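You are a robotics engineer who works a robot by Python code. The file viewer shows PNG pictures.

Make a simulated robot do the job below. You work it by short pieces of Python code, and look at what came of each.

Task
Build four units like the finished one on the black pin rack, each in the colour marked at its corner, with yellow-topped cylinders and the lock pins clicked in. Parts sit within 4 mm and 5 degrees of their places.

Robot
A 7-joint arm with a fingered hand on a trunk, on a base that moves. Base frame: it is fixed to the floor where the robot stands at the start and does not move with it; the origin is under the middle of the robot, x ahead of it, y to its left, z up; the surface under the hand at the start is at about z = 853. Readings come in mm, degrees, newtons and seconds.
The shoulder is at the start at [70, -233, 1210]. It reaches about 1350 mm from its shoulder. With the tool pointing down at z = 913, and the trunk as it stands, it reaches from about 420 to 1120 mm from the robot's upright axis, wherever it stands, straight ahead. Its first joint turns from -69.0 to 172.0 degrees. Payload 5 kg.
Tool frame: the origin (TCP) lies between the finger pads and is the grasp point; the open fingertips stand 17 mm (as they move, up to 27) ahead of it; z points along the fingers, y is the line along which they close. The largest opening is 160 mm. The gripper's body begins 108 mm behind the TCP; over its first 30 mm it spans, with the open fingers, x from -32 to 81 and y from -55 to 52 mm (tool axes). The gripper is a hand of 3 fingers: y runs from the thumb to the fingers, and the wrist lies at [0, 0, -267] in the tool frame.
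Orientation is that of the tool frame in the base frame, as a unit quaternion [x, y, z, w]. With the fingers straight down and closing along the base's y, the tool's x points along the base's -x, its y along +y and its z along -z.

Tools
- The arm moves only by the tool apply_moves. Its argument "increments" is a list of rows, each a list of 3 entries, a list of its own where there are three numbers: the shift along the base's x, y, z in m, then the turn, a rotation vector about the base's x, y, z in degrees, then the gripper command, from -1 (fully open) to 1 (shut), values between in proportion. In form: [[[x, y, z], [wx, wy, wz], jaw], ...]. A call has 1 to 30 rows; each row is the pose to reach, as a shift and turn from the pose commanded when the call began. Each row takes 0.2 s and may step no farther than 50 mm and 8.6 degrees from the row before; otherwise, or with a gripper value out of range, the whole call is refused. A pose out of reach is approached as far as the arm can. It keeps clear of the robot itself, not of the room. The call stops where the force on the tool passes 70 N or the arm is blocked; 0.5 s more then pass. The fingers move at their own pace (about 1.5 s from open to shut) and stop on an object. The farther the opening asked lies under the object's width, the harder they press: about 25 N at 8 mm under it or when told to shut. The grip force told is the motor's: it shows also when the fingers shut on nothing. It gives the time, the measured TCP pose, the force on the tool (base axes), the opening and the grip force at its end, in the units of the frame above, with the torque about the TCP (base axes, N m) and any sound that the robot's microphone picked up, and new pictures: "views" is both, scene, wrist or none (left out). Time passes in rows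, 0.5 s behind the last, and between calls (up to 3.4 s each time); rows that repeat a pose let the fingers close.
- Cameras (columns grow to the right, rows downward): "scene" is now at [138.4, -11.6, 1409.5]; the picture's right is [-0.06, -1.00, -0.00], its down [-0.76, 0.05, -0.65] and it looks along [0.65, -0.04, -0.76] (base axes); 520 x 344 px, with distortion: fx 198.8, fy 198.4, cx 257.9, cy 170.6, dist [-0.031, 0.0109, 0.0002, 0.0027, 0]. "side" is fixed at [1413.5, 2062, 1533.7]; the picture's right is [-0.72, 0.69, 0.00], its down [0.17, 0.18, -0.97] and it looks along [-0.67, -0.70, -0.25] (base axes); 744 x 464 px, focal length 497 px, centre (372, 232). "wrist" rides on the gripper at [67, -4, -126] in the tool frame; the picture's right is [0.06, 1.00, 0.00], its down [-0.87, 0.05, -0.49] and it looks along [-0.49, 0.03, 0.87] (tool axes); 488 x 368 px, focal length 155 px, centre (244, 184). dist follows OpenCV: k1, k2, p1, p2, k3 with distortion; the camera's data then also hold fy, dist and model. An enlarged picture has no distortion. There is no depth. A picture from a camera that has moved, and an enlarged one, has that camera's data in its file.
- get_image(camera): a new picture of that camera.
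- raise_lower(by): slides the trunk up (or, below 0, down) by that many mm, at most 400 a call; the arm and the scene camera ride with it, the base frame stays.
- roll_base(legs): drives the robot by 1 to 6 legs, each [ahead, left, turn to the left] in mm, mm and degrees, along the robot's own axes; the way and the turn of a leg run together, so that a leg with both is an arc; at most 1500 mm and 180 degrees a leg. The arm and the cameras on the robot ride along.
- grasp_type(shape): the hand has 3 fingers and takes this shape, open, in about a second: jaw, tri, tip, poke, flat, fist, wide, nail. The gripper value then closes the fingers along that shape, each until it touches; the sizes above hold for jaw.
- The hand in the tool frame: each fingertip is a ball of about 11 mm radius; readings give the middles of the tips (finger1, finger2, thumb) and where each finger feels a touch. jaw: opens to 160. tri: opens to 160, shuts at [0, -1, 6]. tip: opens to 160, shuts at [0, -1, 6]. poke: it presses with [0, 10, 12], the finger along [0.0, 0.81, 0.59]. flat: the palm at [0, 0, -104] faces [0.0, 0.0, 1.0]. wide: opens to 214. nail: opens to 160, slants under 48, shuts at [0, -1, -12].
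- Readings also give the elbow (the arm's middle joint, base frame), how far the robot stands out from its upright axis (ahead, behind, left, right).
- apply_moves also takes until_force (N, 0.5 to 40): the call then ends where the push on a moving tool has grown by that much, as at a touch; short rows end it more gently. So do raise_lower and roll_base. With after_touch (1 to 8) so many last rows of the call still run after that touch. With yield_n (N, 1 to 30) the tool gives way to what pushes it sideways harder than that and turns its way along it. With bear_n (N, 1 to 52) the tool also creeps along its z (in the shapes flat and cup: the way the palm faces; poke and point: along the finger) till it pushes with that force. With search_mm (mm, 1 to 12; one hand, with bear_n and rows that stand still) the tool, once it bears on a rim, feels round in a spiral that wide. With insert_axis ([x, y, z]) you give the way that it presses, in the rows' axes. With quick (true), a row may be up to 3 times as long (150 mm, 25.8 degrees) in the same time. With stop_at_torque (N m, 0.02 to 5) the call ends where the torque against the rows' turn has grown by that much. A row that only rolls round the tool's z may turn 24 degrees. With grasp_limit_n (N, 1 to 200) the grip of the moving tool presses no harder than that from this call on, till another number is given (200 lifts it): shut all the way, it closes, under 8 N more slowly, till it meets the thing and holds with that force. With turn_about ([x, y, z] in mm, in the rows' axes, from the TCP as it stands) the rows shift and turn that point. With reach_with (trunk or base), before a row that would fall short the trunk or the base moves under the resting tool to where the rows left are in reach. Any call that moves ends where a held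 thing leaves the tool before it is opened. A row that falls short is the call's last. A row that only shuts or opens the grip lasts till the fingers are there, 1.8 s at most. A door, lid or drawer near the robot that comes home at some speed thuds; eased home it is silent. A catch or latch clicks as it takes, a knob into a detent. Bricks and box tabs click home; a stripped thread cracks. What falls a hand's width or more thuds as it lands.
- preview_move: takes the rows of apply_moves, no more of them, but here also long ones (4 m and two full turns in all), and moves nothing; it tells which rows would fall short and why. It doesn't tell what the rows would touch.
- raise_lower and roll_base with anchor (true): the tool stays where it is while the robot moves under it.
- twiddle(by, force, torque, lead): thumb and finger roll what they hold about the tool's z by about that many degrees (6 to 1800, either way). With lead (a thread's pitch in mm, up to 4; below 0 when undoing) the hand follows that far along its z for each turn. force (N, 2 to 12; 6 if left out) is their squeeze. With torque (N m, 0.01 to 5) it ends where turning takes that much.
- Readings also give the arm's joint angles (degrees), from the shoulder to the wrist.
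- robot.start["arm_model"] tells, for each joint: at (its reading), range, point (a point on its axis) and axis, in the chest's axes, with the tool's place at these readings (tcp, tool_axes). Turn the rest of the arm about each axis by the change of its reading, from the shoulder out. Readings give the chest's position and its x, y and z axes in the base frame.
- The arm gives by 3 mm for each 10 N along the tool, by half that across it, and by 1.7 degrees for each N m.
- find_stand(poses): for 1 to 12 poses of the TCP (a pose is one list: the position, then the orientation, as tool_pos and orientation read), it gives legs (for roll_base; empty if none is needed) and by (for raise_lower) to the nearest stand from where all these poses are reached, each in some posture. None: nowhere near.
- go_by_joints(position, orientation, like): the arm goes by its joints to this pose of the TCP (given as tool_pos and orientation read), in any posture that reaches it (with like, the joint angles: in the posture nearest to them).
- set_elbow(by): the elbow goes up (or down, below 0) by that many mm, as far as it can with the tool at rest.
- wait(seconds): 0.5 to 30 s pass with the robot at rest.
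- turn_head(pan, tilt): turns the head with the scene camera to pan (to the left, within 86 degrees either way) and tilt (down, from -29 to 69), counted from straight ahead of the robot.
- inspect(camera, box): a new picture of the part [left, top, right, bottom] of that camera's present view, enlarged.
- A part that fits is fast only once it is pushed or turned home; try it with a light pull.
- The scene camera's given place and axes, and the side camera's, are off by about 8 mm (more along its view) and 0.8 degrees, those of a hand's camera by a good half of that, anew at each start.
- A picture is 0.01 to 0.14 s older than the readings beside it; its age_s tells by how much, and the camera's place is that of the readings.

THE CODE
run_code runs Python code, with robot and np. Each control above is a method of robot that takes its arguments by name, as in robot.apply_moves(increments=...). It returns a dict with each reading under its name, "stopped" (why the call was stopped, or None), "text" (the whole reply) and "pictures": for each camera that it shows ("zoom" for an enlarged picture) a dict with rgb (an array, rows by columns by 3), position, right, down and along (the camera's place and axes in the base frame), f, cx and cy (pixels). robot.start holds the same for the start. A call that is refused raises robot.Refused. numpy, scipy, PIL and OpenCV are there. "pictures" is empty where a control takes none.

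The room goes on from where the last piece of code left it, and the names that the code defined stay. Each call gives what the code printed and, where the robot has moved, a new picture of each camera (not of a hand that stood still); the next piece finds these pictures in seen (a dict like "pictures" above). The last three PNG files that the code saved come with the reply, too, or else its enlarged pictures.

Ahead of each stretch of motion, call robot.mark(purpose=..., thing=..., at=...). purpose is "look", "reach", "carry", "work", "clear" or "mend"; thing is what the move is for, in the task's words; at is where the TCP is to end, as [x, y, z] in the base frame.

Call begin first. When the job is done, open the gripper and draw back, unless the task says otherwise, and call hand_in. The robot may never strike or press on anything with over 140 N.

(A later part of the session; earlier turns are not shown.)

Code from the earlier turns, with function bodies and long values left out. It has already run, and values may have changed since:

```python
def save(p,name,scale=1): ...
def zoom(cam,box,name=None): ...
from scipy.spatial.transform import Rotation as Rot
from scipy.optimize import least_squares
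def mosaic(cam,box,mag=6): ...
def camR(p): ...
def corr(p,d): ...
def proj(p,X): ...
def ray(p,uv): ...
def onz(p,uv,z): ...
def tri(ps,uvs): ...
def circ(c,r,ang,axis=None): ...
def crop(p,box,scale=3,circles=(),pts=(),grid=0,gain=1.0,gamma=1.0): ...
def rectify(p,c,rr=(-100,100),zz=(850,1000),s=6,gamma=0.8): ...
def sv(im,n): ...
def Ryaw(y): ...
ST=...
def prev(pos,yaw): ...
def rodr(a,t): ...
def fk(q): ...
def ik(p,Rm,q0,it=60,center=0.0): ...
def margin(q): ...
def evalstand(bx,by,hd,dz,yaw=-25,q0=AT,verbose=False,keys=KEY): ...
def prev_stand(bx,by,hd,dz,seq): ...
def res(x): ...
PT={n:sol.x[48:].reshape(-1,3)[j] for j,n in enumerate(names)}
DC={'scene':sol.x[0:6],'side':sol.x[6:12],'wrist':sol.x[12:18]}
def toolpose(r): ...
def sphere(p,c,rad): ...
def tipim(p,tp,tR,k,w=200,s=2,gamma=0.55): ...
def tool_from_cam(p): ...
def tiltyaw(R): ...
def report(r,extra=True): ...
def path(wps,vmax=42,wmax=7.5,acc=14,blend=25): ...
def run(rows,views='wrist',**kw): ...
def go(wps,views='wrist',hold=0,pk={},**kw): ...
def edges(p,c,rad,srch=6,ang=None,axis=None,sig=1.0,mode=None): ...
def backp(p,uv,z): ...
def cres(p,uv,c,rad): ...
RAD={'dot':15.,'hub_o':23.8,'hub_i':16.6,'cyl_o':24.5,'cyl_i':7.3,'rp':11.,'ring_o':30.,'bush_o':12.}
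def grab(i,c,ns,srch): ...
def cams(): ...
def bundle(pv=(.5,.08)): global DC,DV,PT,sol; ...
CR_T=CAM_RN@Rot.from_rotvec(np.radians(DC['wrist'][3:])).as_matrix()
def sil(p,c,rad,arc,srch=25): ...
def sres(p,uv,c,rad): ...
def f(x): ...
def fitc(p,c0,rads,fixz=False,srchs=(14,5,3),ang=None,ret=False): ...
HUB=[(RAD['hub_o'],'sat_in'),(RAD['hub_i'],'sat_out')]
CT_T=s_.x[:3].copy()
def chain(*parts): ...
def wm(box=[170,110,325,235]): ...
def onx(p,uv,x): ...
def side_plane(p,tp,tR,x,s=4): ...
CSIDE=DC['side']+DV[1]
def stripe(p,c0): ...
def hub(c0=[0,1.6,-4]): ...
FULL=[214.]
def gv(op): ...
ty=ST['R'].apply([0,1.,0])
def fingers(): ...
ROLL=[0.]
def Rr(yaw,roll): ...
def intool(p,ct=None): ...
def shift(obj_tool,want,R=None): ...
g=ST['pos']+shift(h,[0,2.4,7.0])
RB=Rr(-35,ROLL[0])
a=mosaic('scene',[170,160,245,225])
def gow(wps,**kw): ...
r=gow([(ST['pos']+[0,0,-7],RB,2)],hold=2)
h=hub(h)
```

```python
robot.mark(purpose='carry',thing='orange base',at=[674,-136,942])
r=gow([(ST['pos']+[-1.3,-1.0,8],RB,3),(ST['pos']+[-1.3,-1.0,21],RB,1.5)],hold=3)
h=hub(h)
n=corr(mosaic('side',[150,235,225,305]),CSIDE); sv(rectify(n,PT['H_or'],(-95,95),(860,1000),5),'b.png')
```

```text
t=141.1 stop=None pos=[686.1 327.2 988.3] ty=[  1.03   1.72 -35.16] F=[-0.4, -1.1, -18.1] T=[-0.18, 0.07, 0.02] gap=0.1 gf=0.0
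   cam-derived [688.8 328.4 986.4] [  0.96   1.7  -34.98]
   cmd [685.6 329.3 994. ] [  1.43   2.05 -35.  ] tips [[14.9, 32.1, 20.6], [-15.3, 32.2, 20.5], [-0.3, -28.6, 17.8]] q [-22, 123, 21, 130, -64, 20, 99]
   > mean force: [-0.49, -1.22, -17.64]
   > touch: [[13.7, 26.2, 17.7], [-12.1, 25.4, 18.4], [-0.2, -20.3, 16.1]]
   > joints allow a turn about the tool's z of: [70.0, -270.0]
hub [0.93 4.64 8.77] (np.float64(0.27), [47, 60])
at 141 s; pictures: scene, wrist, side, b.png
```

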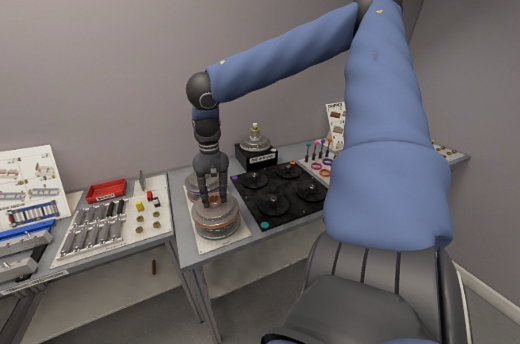

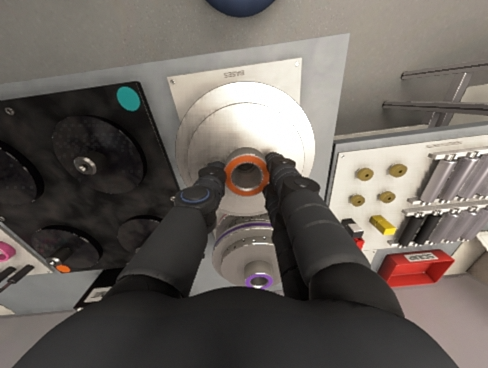

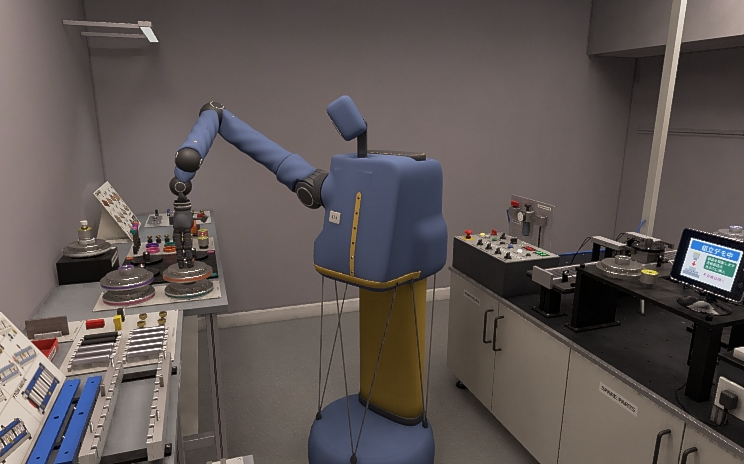

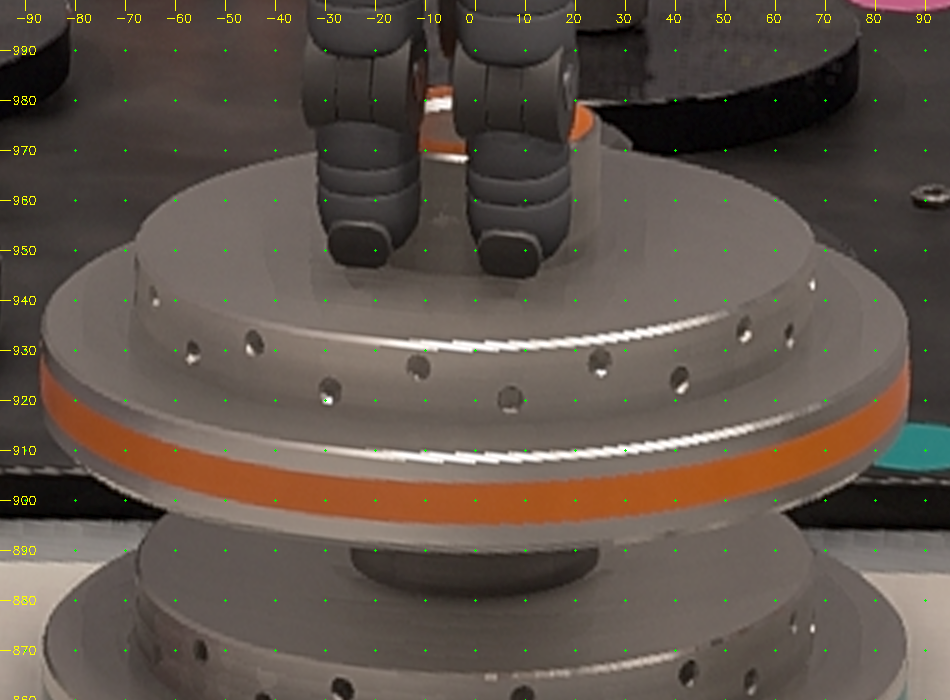

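```python
h0=h.copy()
r=gow([(ST['pos']+[0,0,30],RB,10)],pk=dict(acc=5),hold=1)
h=hub(h)
assert abs(h[2]-h0[2])<0.5 and not r['stopped']
RL=Ryaw(-35)
off=RL.apply([h[0],h[1],0])
tgt=np.r_[PT['rp_or'][:2]-off[:2]+[-2.5,1.0],996]
mid=np.array([660,150,ST['pos'][2]])
r=gow([(mid,RB,28),(np.r_[tgt[:2]+[-4,30],1015],RB,28),(tgt,RB,14)],pk=dict(acc=6,blend=80),hold=1)
h=hub(h)
MW3=mosaic('wrist',[0,0,488,270]); save(MW3,'a.png',0.6)
```

```text
t=142.8 stop=None pos=[ 688.1  327.4 1017.9] ty=[  0.95   1.86 -35.02] F=[0.5, -0.2, -17.8] T=[-0.1, 0.03, 0.0] gap=0.1 gf=0.1
   cam-derived [ 687.6  327.7 1016.6] [  1.01   1.78 -34.93]
   cmd [ 685.6  329.3 1024. ] [  1.43   2.05 -35.  ] tips [[14.9, 32.1, 20.6], [-15.3, 32.2, 20.5], [-0.3, -28.6, 17.8]] q [-19, 124, 21, 129, -66, 23, 98]
   > touch: [[13.2, 25.4, 17.9], [-11.8, 24.6, 18.2], [-0.1, -20.0, 16.0]]
   > joints allow a turn about the tool's z of: [70.0, -270.0]
hub [0.86 4.66 8.99] (np.float64(0.27), [48, 60])
t=147.7 stop=None pos=[ 671.6 -139.9  989.5] ty=[  1.09   1.94 -35.02] F=[0.2, -0.1, -17.7] T=[-0.07, 0.06, 0.0] gap=0.1 gf=0.0
   cam-derived [ 672.1 -141.1  989.3] [  1.17   1.81 -34.9 ]
   cmd [ 669.4 -139.1  996. ] [  1.43   2.05 -35.  ] tips [[14.9, 32.1, 20.6], [-15.3, 32.2, 20.5], [-0.3, -28.6, 17.8]] q [3, 120, -27, 91, -64, 31, 41]
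   > touch: [[13.3, 26.4, 18.6], [-13.8, 24.7, 18.2], [0.6, -20.1, 16.3]]
   > joints allow a turn about the tool's z of: [130.0, -250.0]
hub [0.96 4.78 8.97] (np.float64(0.26), [47, 60])
at 148 s; pictures: scene, wrist, side, a.png
```

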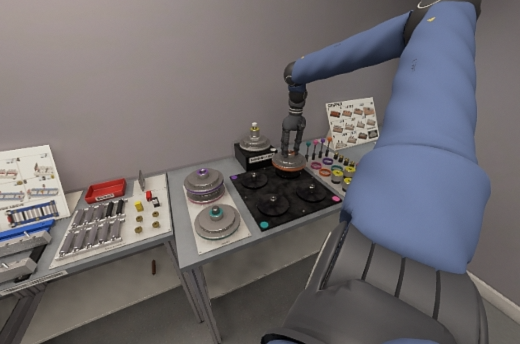

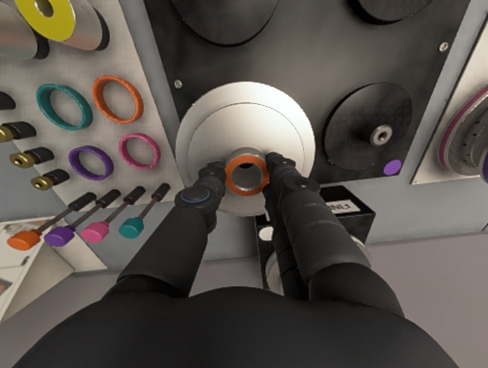

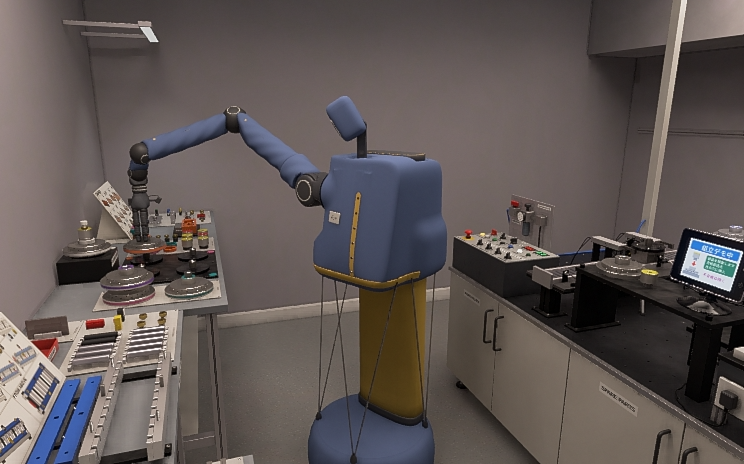

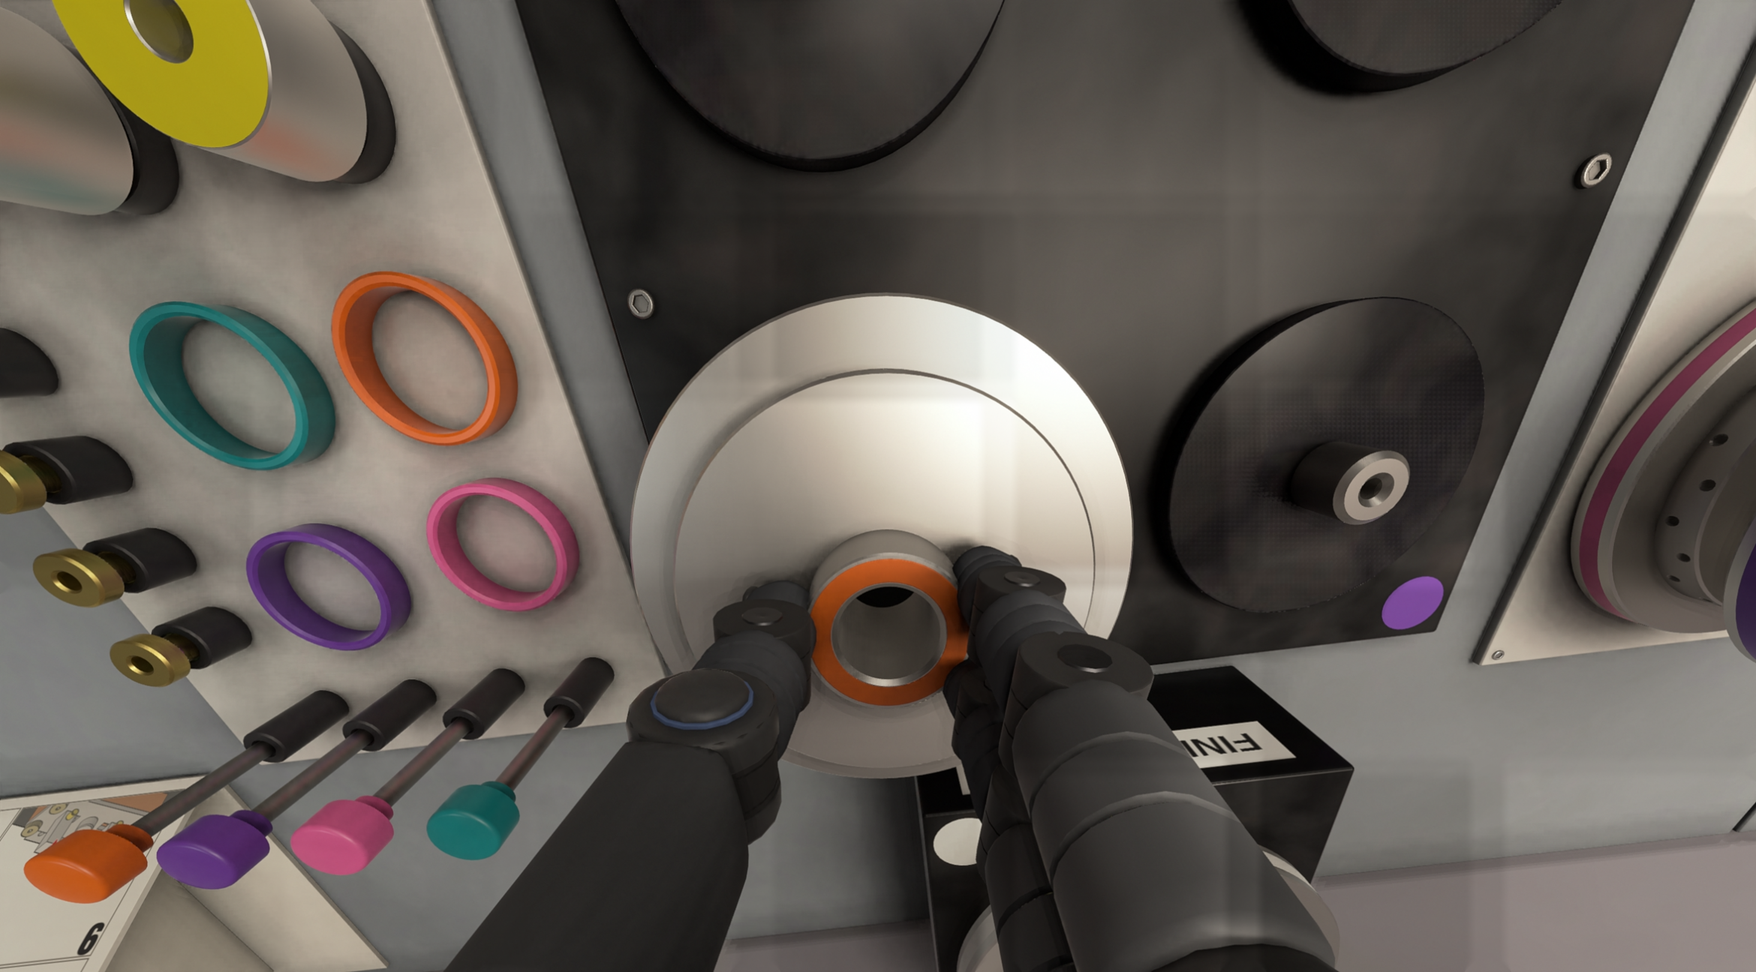

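```python
def wcam(p): return corr(p,DC['wrist'])
def locate(p,pts={},circs=[],prior=(1.5,0.15),verbose=True):
    "refine a wrist picture's pose from known points and circles [(centre,radius,mode)]"
    c0=wcam(p); d=np.zeros(6)
    for srch in ((14,5) if circs else (0,)):
        c=corr(c0,d); Es=[edges(c,cc,rr,srch,mode=m) for cc,rr,m in circs]
        def f(x):
            c=corr(c0,x); r=[x/np.repeat(prior,3)]
            for n,uv in pts.items(): r.append((proj(c,PT[n])[0]-np.array(uv))/1.5)
            for e,(cc,rr,m) in zip(Es,circs):
                if len(e)>=15: r.append(cres(c,e,cc,rr)/4)
            return np.concatenate(r)
        so=least_squares(f,d,loss='soft_l1'); d=so.x
    c=corr(c0,d)
    if verbose: print('locate: shift',(c['position']-c0['position']).round(2),'rot',d[3:].round(2),'rms',np.sqrt(np.mean(so.fun[6:]**2)).round(2),[len(e) for e in Es])
    return c
def tiltm(a): return Rot.from_rotvec(np.radians([-a[1],a[0],0])).as_matrix()
def fit3(p,c0,rads,srchs=(12,5,3),a0=(0,0),aprior=3.):
    "centre and lean (deg toward x,y) of a stack of circles [(radius,mode,dz[,angles])] in a world camera"
    x=np.r_[c0,a0].astype(float)
    for s in srchs:
        M=tiltm(x[3:]); Es=[edges(p,x[:3]+M[:,2]*r_[2],r_[0],s,mode=r_[1],axis=M,ang=(r_[3] if len(r_)>3 else None)) for r_ in rads]
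        def f(x):
            M=tiltm(x[3:]); q=dict(p); q['position']=M.T@(p['position']-x[:3])
            for k in ('right','down','along'): q[k]=M.T@p[k]
            return np.concatenate([cres(q,e,np.array([0,0,r_[2]]),r_[0]) for e,r_ in zip(Es,rads) if len(e)]+[x[3:]/aprior])
        so=least_squares(f,x,loss='cauchy'); x=so.x
    return x[:3],x[3:],(np.median(np.abs(so.fun)).round(2),[len(e) for e in Es]),Es
pk={k:(np.array(v)+0.5)/0.6 for k,v in {'rs_r':(640,303),'rs_l':(1596,170),'rp_pu':(1377,490),'bs_br':(1497,655),'B1':(140,662),'B2':(65,579)}.items()}
c3=locate(MW3,pk,[(PT['dot_pu'],RAD['dot'],'sat_in'),(PT['Y1'],RAD['cyl_o'],'sat_in')])
def tool_of(c):
    R=camR(c)@CR_T.T; return c['position']-R@CT_T,Rot.from_matrix(R)
tp,tR=tool_of(c3); print(tp,tiltyaw(tR))
hw=tp+(tR*Rot.from_euler('x',-ROLL[0],degrees=True)).apply(h); print(hw)
# flange radius and height from the resting base
cs=cams()
for rr,dz,m in ((85.,-40,None),(66.5,-24,None)):
    Es=[(cs[i],edges(cs[i],PT['H_or']+[0,0,dz],rr,6,mode='dark_out')) for i in (3,5)]
    so=least_squares(lambda x:np.concatenate([cres(c,e,PT['H_or']+[0,0,x[1]],x[0]) for c,e in Es]),[rr,dz],loss='cauchy'); print(so.x,np.median(np.abs(so.fun)))
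    if dz==-40: FL=so.x
BASE=[(RAD['hub_o'],'sat_in',0),(RAD['hub_i'],'sat_out',0),(FL[0],'dark_out',FL[1])]
cw,aw,q,Es=fit3(c3,hw,BASE); print(cw,aw,q)
bot=cw-58*tiltm(aw)[:,2]; print('bore bottom',bot,'pin',PT['rp_or'])
sv(crop(c3,[1000,400,1950,1350],1,pts=np.vstack(Es)),'a.png')
```

```text
locate: shift [ 2.31 -0.91 -0.77] rot [0.1  0.08 0.05] rms 0.58 [60, 28]
[ 671.85403986 -143.05165465  987.61824459] [  1.13437388   1.93973295 -34.90645179]
[ 673.75769581 -138.60044222  978.6340807 ]
[ 85.53833838 -39.06441589] 0.18101282885006847
[ 67.0180442  -23.76562823] 0.17031227533484325
[ 673.92482976 -138.72392114  978.17991785] [-0.53275206 -0.17082577] (np.float64(0.22), [48, 60, 38])
bore bottom [ 674.46412129 -138.5509985   920.1826829 ] pin [ 673.89384411 -135.74914206  904.35342501]
at 148 s; pictures: a.png
```

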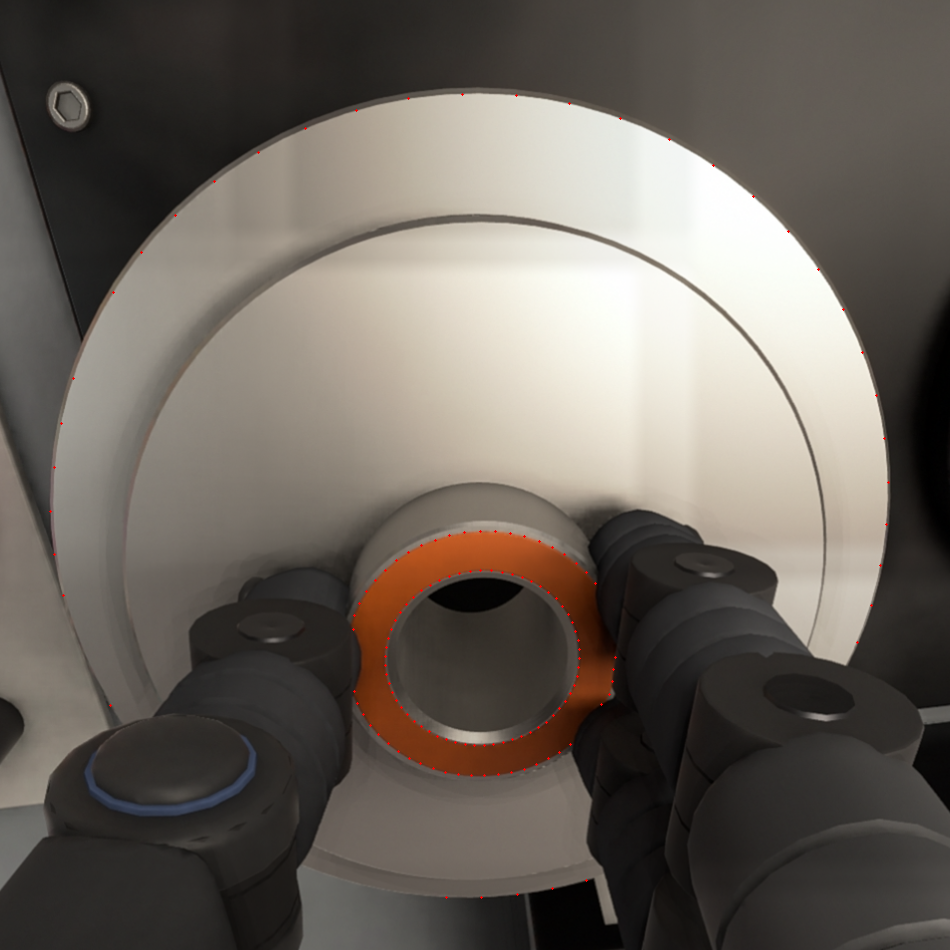

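```python
d=np.r_[PT['rp_or'][:2]-bot[:2],0]; p0=ST['pos'].copy()
robot.mark(purpose='carry',thing='orange base',at=(p0+d+[0,0,-52]).tolist())
r=gow([(p0+d+[0,0,-8],RB,4),(p0+d+[0,0,-40],RB,5),(p0+d+[0,0,-54],RB,2.5)],until_force=15); ST['R']=RB
h=hub(h)
print('bottom z',bot[2]+r['tool_pos'][2]-989.5)
n=corr(mosaic('side',[110,230,190,280]),CSIDE); sv(rectify(n,PT['rp_or'],(-95,95),(840,970),5),'b.png')
```

```text
t=151.0 stop=None pos=[ 670.  -137.2  942.9] ty=[  1.24   1.65 -35.06] F=[2.3, -3.5, 0.0] T=[-0.15, 0.03, 0.01] gap=0.1 gf=0.0
   cam-derived [ 670.6 -137.   942.4] [  1.27   1.62 -35.05]
   cmd [ 668.9 -136.3  942. ] [  1.43   2.05 -35.  ] tips [[14.9, 32.1, 20.6], [-15.1, 30.7, 19.9], [-0.3, -28.6, 17.8]] q [3, 117, -28, 92, -62, 28, 42]
   > touch: [[13.3, 26.6, 17.0], [-13.1, 24.5, 18.3], [-1.0, -19.9, 17.2]]
   > joints allow a turn about the tool's z of: [130.0, -250.0]
hub [0.62 4.73 8.96] (np.float64(0.24), [47, 60])
bottom z 873.5826828979914
at 151 s; pictures: scene, wrist, side, b.png
```

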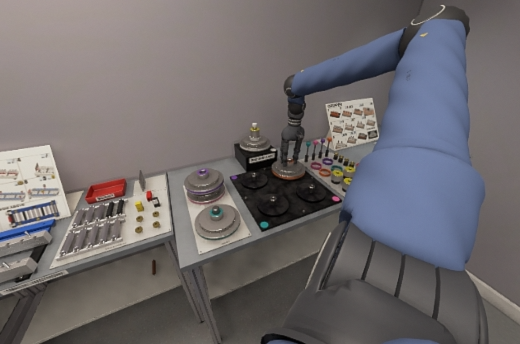

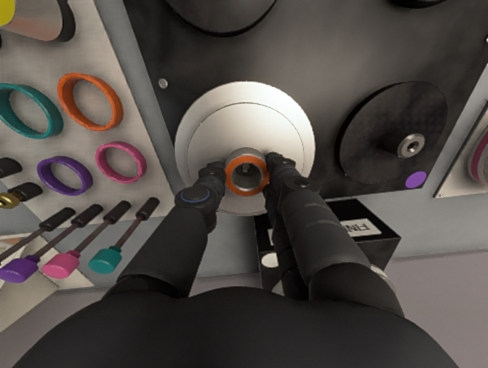

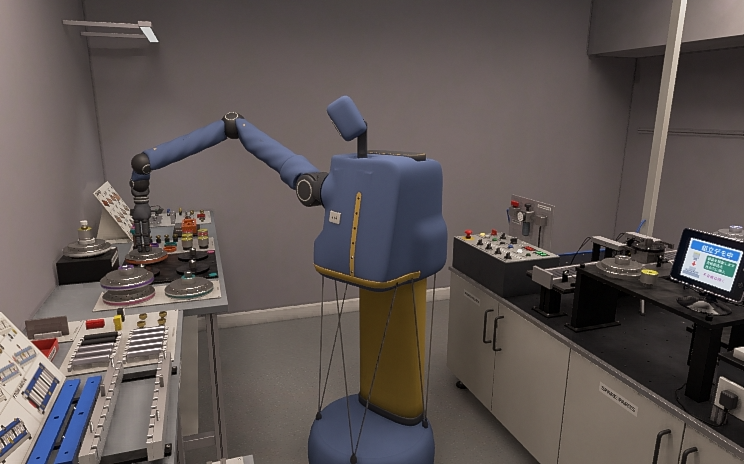

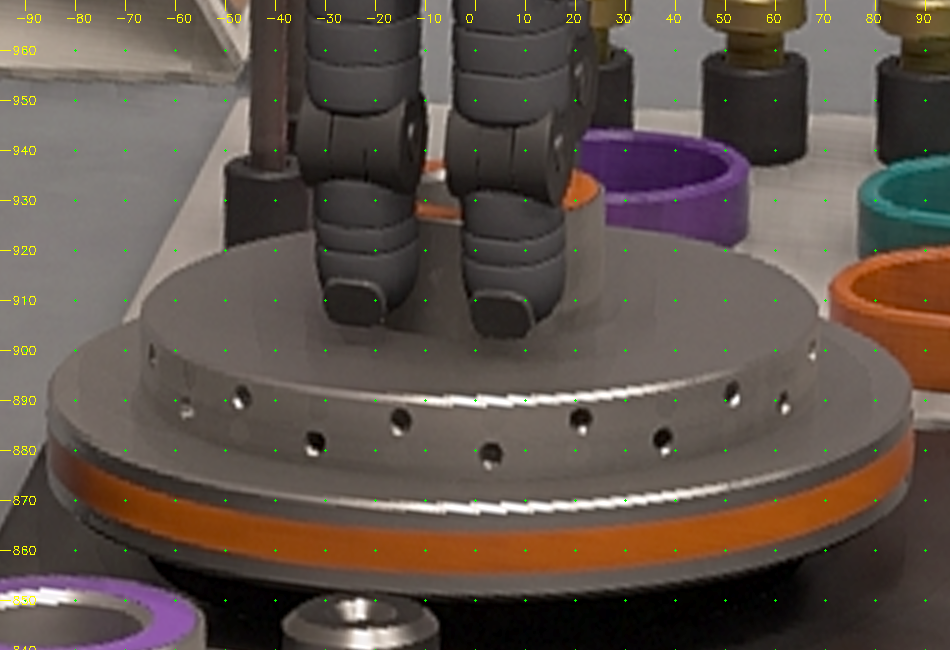

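```python
robot.mark(purpose='clear',thing='orange base',at=(ST['pos']+[0,0,40]).tolist())
r=robot.grasp_type(shape='tri'); ST['g']=-1.; print(r['finger_gap'],r['fingertips'],r['force'])
assert r['fingertips'][0][1]>60
def above(P,want,R=RL,z=None,bias=(-2.5,0.5,1.0)):
    "commanded TCP that puts world point P at 'want' in the levelled tool frame"
    return np.array(P)-R.apply(want)+bias
tg=above(PT['H_pu'],[0,4.5,35])
robot.mark(purpose='reach',thing='purple base',at=(tg-[0,0,28]).tolist())
p0=ST['pos'].copy()
r=go([(p0+[0,0,45],RB,160),(np.r_[tg[:2]-[25,45],1022],RB,160),(tg,RB,160)],pk=dict(blend=45),hold=1)
h=hub([0,4.5,35])
```

```text
160.2 [[15.4, 85.7, 8.0], [-15.0, 85.4, 9.0], [0.0, -84.0, 9.2]] [-0.4, -0.4, 0.9]
t=155.3 stop=None pos=[ 871.8  239.2 1006.5] ty=[  1.17   1.79 -35.06] F=[0.7, -0.1, -0.8] T=[-0.01, -0.03, 0.0] gap=159.8 gf=0.0
   cam-derived [ 873.4  238.4 1006. ] [  1.28   1.81 -35.04]
   cmd [ 869.1  238.8 1006.6] [  1.43   2.05 -35.  ] tips [[15.9, 90.1, 5.7], [-14.5, 90.5, 6.1], [0.0, -92.0, 5.2]] q [-32, 133, 18, 102, -58, 30, 81]
   > joints allow a turn about the tool's z of: [90.0, -260.0]
hub [ 1.9   6.21 33.15] (np.float64(0.49), [60, 60])
at 155 s; pictures: scene, wrist, side, 502_zoom.png
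```

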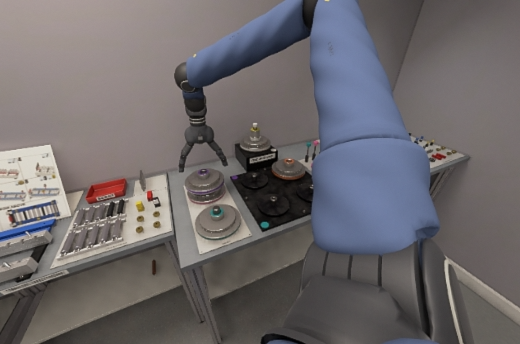

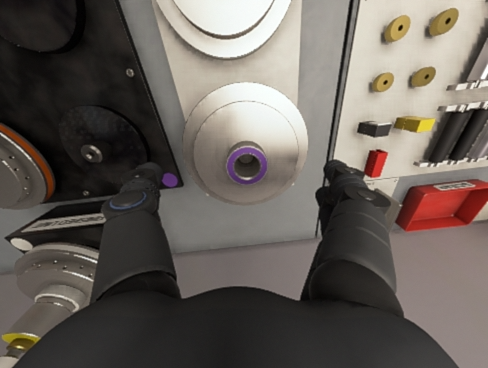

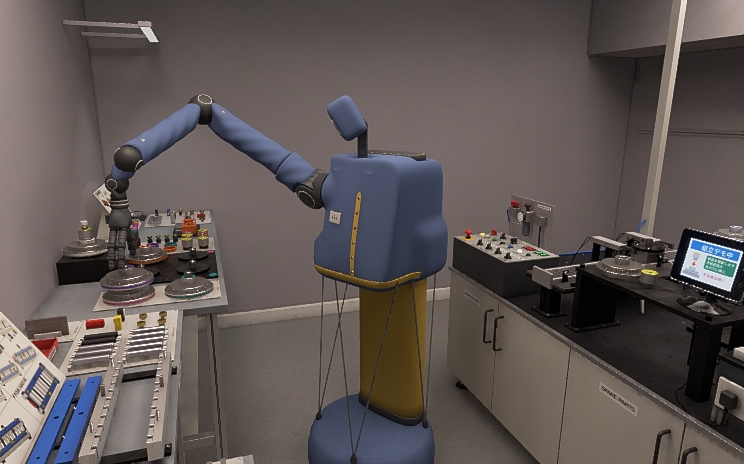

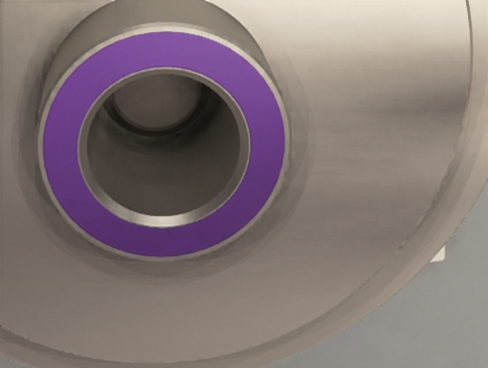

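```python
def hubB(c0):
    q=intool(dict(f=155.3,cx=244.,cy=184.)); uv=proj(q,circ(np.array(c0)+[0,0,39],92,np.arange(0,360,20.)))
    p=mosaic('wrist',[int(uv[:,0].min()),int(uv[:,1].min()),int(uv[:,0].max()),int(uv[:,1].max())]); q=intool(p)
    h,_=fitc(q,c0,HUB,srchs=(25,8,4))
    h,qq=fitc(q,h,HUB+[(FL[0],'dark_out',-FL[1]),(67.02,'dark_out',23.77)],srchs=(8,4,3)); print('hubB',h.round(2),qq); return h
h=hubB(h)
def clasp(h):
    g=ST['pos']+shift(h,[0,4.8,7.2])
    r=go([(g,RB,160,10)],hold=2)
    h=hub([0,4.8,7.2])
    assert abs(h[2]-7.2)<2 and np.hypot(h[0],h[1]-4.8)<2.5
    r=robot.grasp_type(shape='flat'); ST['g']=-1.; print('transient',r['force'])
    r=robot.wait(seconds=2.5); report(r)
    return hub(h),r
h,r=clasp(h)
```

```text
hubB [ 1.84  6.31 33.21] (np.float64(0.5), [60, 60, 36, 53])
t=156.8 stop=None pos=[870.2 240.  980.2] ty=[  1.2    1.9  -35.05] F=[0.2, 0.4, -0.4] T=[0.03, 0.0, 0.02] gap=159.8 gf=0.0
   cam-derived [870.8 239.1 980.2] [  1.26   1.9  -34.92]
   cmd [868.5 241.1 980.6] [  1.43   2.05 -35.  ] tips [[15.9, 90.1, 5.7], [-14.5, 90.5, 6.1], [0.0, -92.0, 5.2]] q [-34, 132, 18, 102, -56, 28, 82]
   > mean force: [-0.02, 0.0, -0.45]
   > joints allow a turn about the tool's z of: [90.0, -260.0]
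hub [-0.37  6.36  8.13] (np.float64(0.26), [60, 60])
transient [-13.5, -17.2, 4.5]
t=160.2 stop=None pos=[869.5 238.8 981.1] ty=[  0.99   1.61 -35.16] F=[-2.1, -1.4, 3.2] T=[-0.2, 0.15, -0.06] gap=0.0 gf=0.0
   cmd [868.5 241.1 980.6] [  1.43   2.05 -35.  ] tips [[15.0, 35.2, 19.9], [-14.7, 35.6, 20.5], [0.4, -23.6, 17.9]] q [-34, 132, 18, 102, -57, 28, 82]
   > mean force: [-6.75, -8.75, 3.97]
   > touch: [[12.6, 29.2, 18.6], [-12.0, 28.5, 18.6], [-0.1, -17.4, 16.4]]
hub [-0.19  8.24  8.75] (np.float64(0.49), [44, 60])
at 160 s; pictures: scene, wrist, side, 509_zoom.png, 511_zoom.png, 514_zoom.png
```

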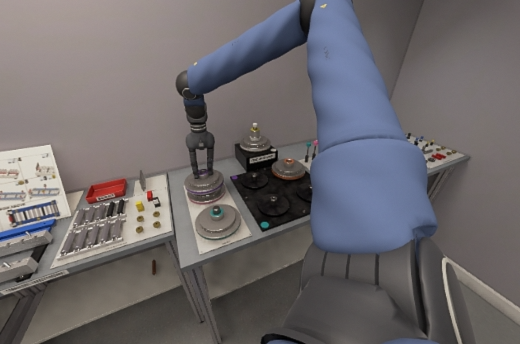

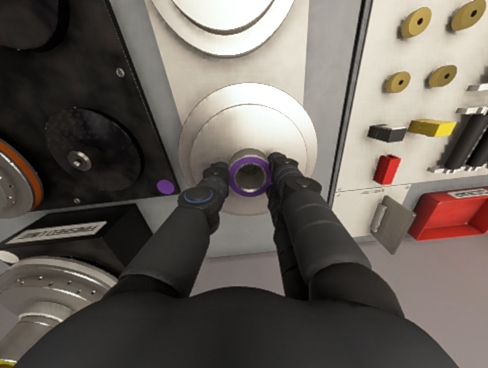

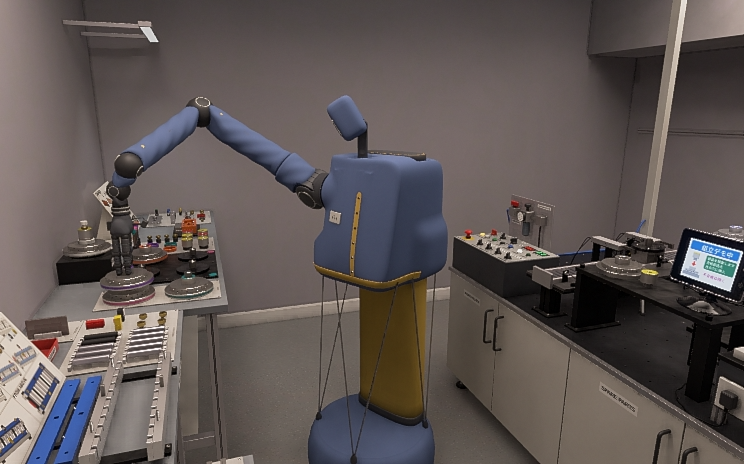

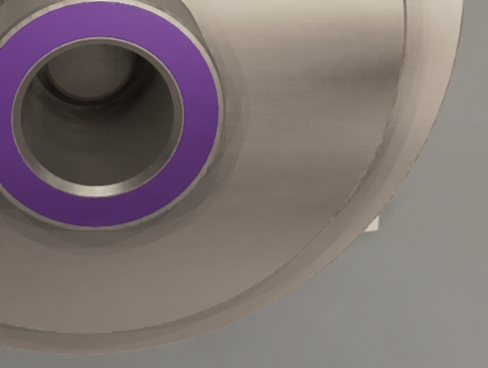

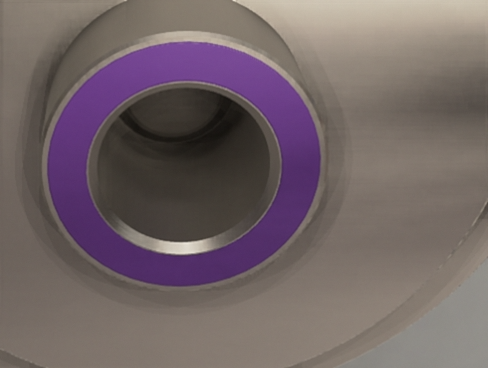

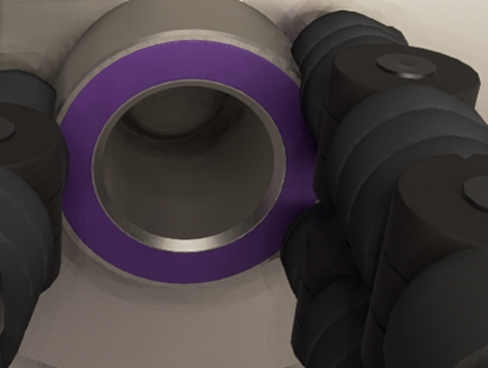

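```python
def lift(h,dz,r):
    f=np.array(r['force']); p0=ST['pos']+np.r_[f[:2]*0.2,0]
    r=gow([(p0+[0,0,10],RB,2),(p0+[0,0,dz],RB,10)],pk=dict(acc=5),hold=1)
    h2=hub(h)
    assert abs(h2[2]-h[2])<1.5 and not r['stopped'] and r['force'][2]<-15
    return h2
robot.mark(purpose='carry',thing='purple base',at=[750,35,942])
h=lift(h,44,r)
off=RL.apply([h[0],h[1],0])
tgt=np.r_[PT['rp_pu'][:2]-off[:2]+[-2.8,1.5],994]
r=gow([(np.r_[tgt[:2]+[18,30],1020],RB,26),(tgt,RB,14)],pk=dict(acc=6,blend=60),hold=2)
h=hub(h)
MW4=mosaic('wrist',[0,0,488,250])
c=wcam(MW4)
sv(crop(c,[0,0,3000,3000],0.6,circles=[(PT[n],r_) for n in PT for r_ in ([15] if n.startswith('dot') else [11,6] if n.startswith('rp') else [4] if n[1]=='s' else [])]),'a.png')
```

```text
t=162.9 stop=None pos=[ 868.8  240.5 1017.6] ty=[  1.06   1.83 -35.05] F=[-0.2, 0.3, -17.5] T=[-0.09, 0.08, -0.01] gap=0.0 gf=0.0
   cam-derived [ 871.6  239.5 1018.2] [  1.05   1.7  -34.99]
   cmd [ 868.1  240.8 1024.6] [  1.43   2.05 -35.  ] tips [[15.1, 34.3, 19.9], [-15.3, 35.3, 19.8], [0.2, -25.7, 17.5]] q [-31, 133, 18, 102, -59, 31, 81]
   > touch: [[13.0, 28.2, 18.1], [-11.5, 29.1, 17.5], [0.0, -17.4, 15.5]]
   > joints allow a turn about the tool's z of: [90.0, -260.0]
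hub [-0.2   7.98  9.38] (np.float64(0.5), [43, 60])
t=166.8 stop=None pos=[748.4  33.4 987. ] ty=[  1.06   1.83 -34.91] F=[0.7, 0.2, -17.6] T=[-0.11, 0.08, -0.02] gap=0.0 gf=0.1
   cam-derived [750.2  35.5 987. ] [  0.99   1.64 -34.9 ]
   cmd [747.5  34.9 994. ] [  1.43   2.05 -35.  ] tips [[15.1, 34.3, 19.9], [-15.3, 35.3, 19.8], [0.2, -25.7, 17.5]] q [-9, 120, -6, 102, -66, 26, 60]
   > mean force: [-0.02, 0.02, -17.76]
   > touch: [[13.2, 27.7, 17.8], [-11.2, 29.1, 17.4], [0.7, -16.8, 16.9]]
   > joints allow a turn about the tool's z of: [110.0, -250.0]
hub [-0.25  7.95  9.54] (np.float64(0.52), [43, 60])
at 167 s; pictures: scene, wrist, side, a.png
```

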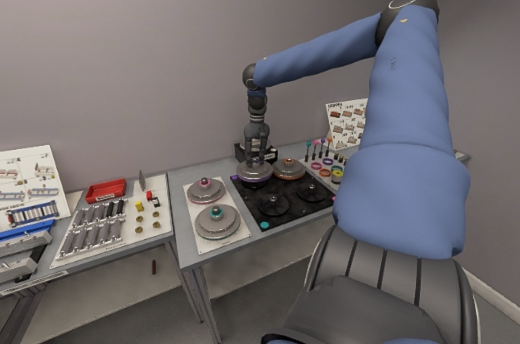

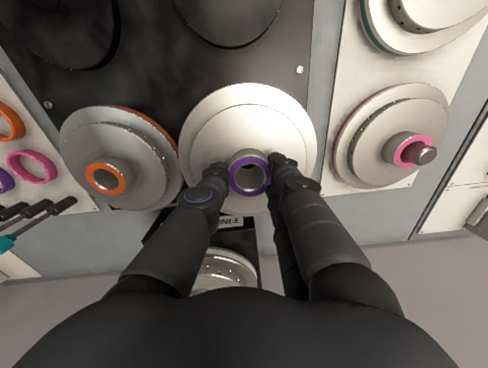

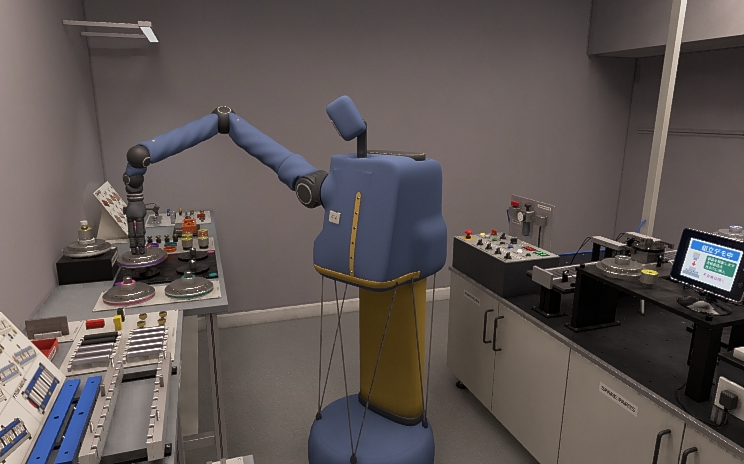

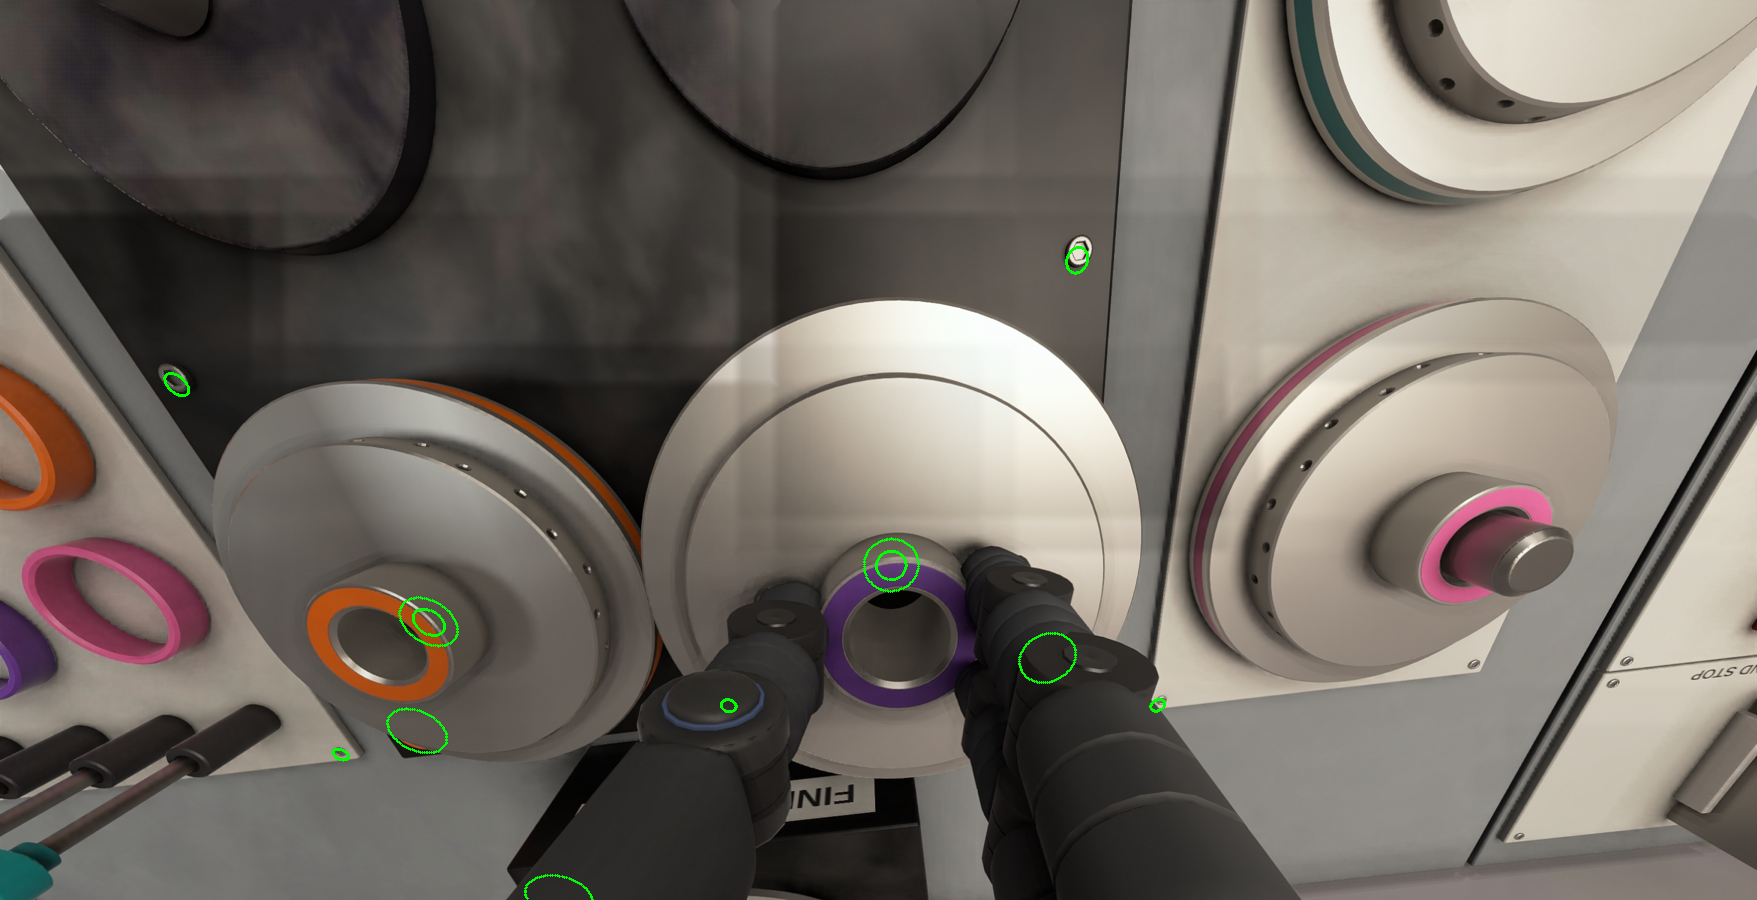

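```python
def held_base(c,h):
    tp,tR=tool_of(c); hw=tp+(tR*Rot.from_euler('x',-ROLL[0],degrees=True)).apply(h)
    cw,aw,q,Es=fit3(c,hw,BASE+[(67.02,'dark_out',-23.77)]); bot=cw-58*tiltm(aw)[:,2]
    print('tool',tp.round(1),'hub',cw.round(1),'lean',aw.round(2),q,'bottom',bot.round(1)); return bot,aw
def lower(bot,pin):
    d=np.r_[pin[:2]-bot[:2],0]; p0=ST['pos'].copy(); dz=bot[2]-874.; z0=ST['last']['tool_pos'][2]; print('d',d,'dz',dz)
    r=gow([(p0+d+[0,0,-6],RB,4),(p0+d+[0,0,-dz+4],RB,5),(p0+d+[0,0,-dz-7],RB,2.5)],until_force=17); ST['R']=RB
    zb=bot[2]+r['tool_pos'][2]-z0; print('bottom z',zb); return zb,r
pk={k:(np.array(v)+0.5)/0.6 for k,v in {'rs_r':(174,380),'rs_l':(1079,250),'bs_br':(1161,701),'ts_bl':(340,752)}.items()}
c4=locate(MW4,pk)
print('orange hub',fitc(c4,np.r_[PT['rp_or'][:2],932],HUB))
bot,aw=held_base(c4,h)
assert np.linalg.norm(PT['rp_pu'][:2]-bot[:2])<6
zb,r=lower(bot,PT['rp_pu'])
h=hub(h)
```

```text
locate: shift [ 2.06 -1.34 -0.59] rot [-0.03 -0.14  0.14] rms 0.3 []
orange hub (array([ 673.80692795, -133.28948154,  932.98977305]), (np.float64(0.25), [60, 60]))
tool [749.7  32.4 985.6] hub [754.4  38.6 975.8] lean [-0.08 -0.05] (np.float64(0.28), [41, 60, 35, 40]) bottom [754.5  38.7 917.8]
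d [0.57248896 1.14058459 0.        ] dz 43.799557250600174
t=169.9 stop=None pos=[749.3  34.8 943.6] ty=[  1.06   1.83 -34.91] F=[-0.3, 3.7, 2.5] T=[-0.09, 0.12, -0.03] gap=0.0 gf=0.1
   cam-derived [752.4  36.1 943.2] [  1.19   1.81 -34.96]
   cmd [748.1  36.1 943.2] [  1.43   2.05 -35.  ] tips [[15.1, 34.3, 19.9], [-15.3, 35.3, 19.8], [0.1, -23.4, 17.8]] q [-12, 118, -6, 102, -63, 23, 61]
   > touch: [[12.7, 29.5, 16.5], [-12.6, 28.2, 16.2], [0.7, -15.9, 15.9]]
   > joints allow a turn about the tool's z of: [110.0, -250.0]
bottom z 874.3995572506001
hub [-0.17  8.27  9.23] (np.float64(0.5), [42, 60])
at 170 s; pictures: scene, wrist, side, 557_zoom.png
```

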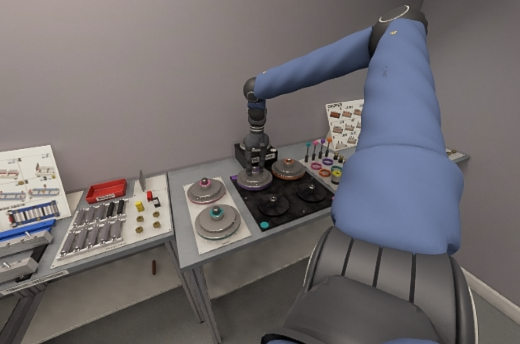

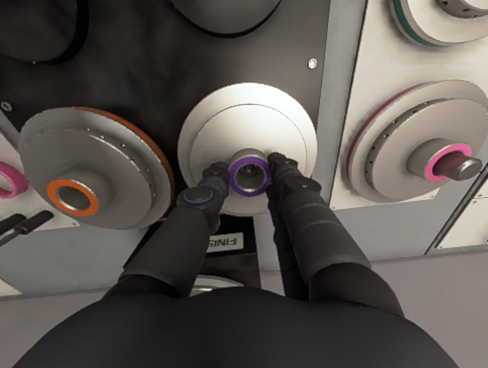

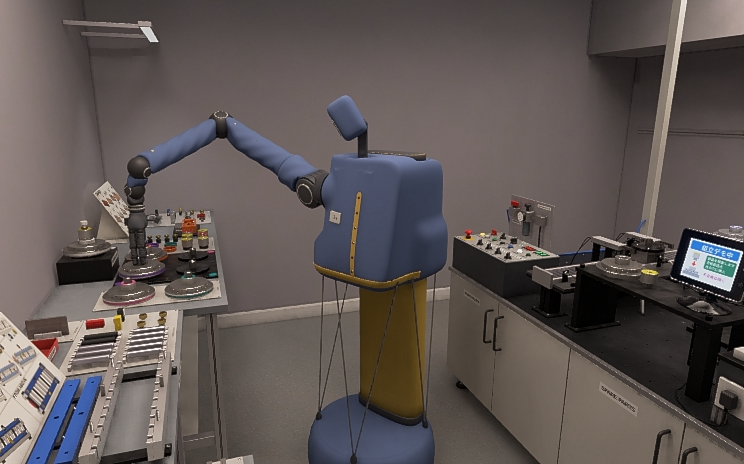

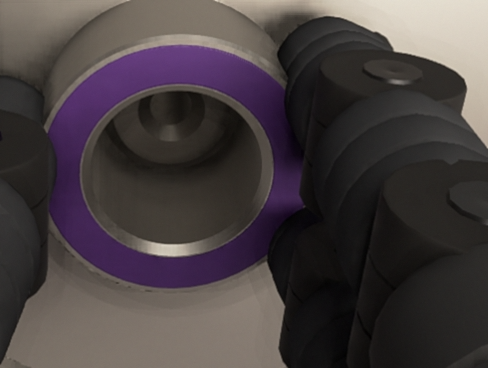

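```python
def release_base(thing):
    robot.mark(purpose='clear',thing=thing,at=(ST['pos']+[0,0,40]).tolist())
    r=robot.grasp_type(shape='tri'); ST['g']=-1.; print(r['finger_gap'],r['fingertips'],r['force'])
    assert r['fingertips'][0][1]>60
release_base('purple base')
Hp=PT['H_pu']-[0,0,58]; tg=above(Hp,[0,4.8,40],bias=(-3,1.5,0))
robot.mark(purpose='reach',thing='pink base',at=(tg-[0,0,33]).tolist())
p0=ST['pos'].copy()
r=go([(p0+[0,0,35],RB,160),(np.r_[tg[:2]-[12,20],975],RB,160),(tg,RB,160)],pk=dict(blend=40),hold=2)
h=hubB([0,4.8,40])
```

```text
160.0 [[15.5, 88.1, 8.4], [-14.6, 85.3, 8.4], [-0.5, -88.7, 5.2]] [-0.2, 0.7, 0.4]
t=173.4 stop=None pos=[869.8 238.  952.6] ty=[  1.13   2.05 -35.05] F=[0.0, -0.9, -0.3] T=[-0.04, -0.01, -0.02] gap=158.8 gf=0.0
   cam-derived [871.9 237.9 951.4] [  1.14   1.93 -35.  ]
   cmd [868.4 239.6 952.6] [  1.43   2.05 -35.  ] tips [[14.8, 89.8, 5.9], [-15.7, 90.3, 6.7], [0.4, -91.6, 4.9]] q [-36, 131, 18, 102, -56, 26, 82]
   > mean force: [0.14, 0.12, -0.12]
   > joints allow a turn about the tool's z of: [90.0, -260.0]
hubB [ 0.64  7.33 37.81] (np.float64(0.25), [54, 40, 25, 56])
at 173 s; pictures: scene, wrist, side, 564_zoom.png, 565_zoom.png, 566_zoom.png
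```

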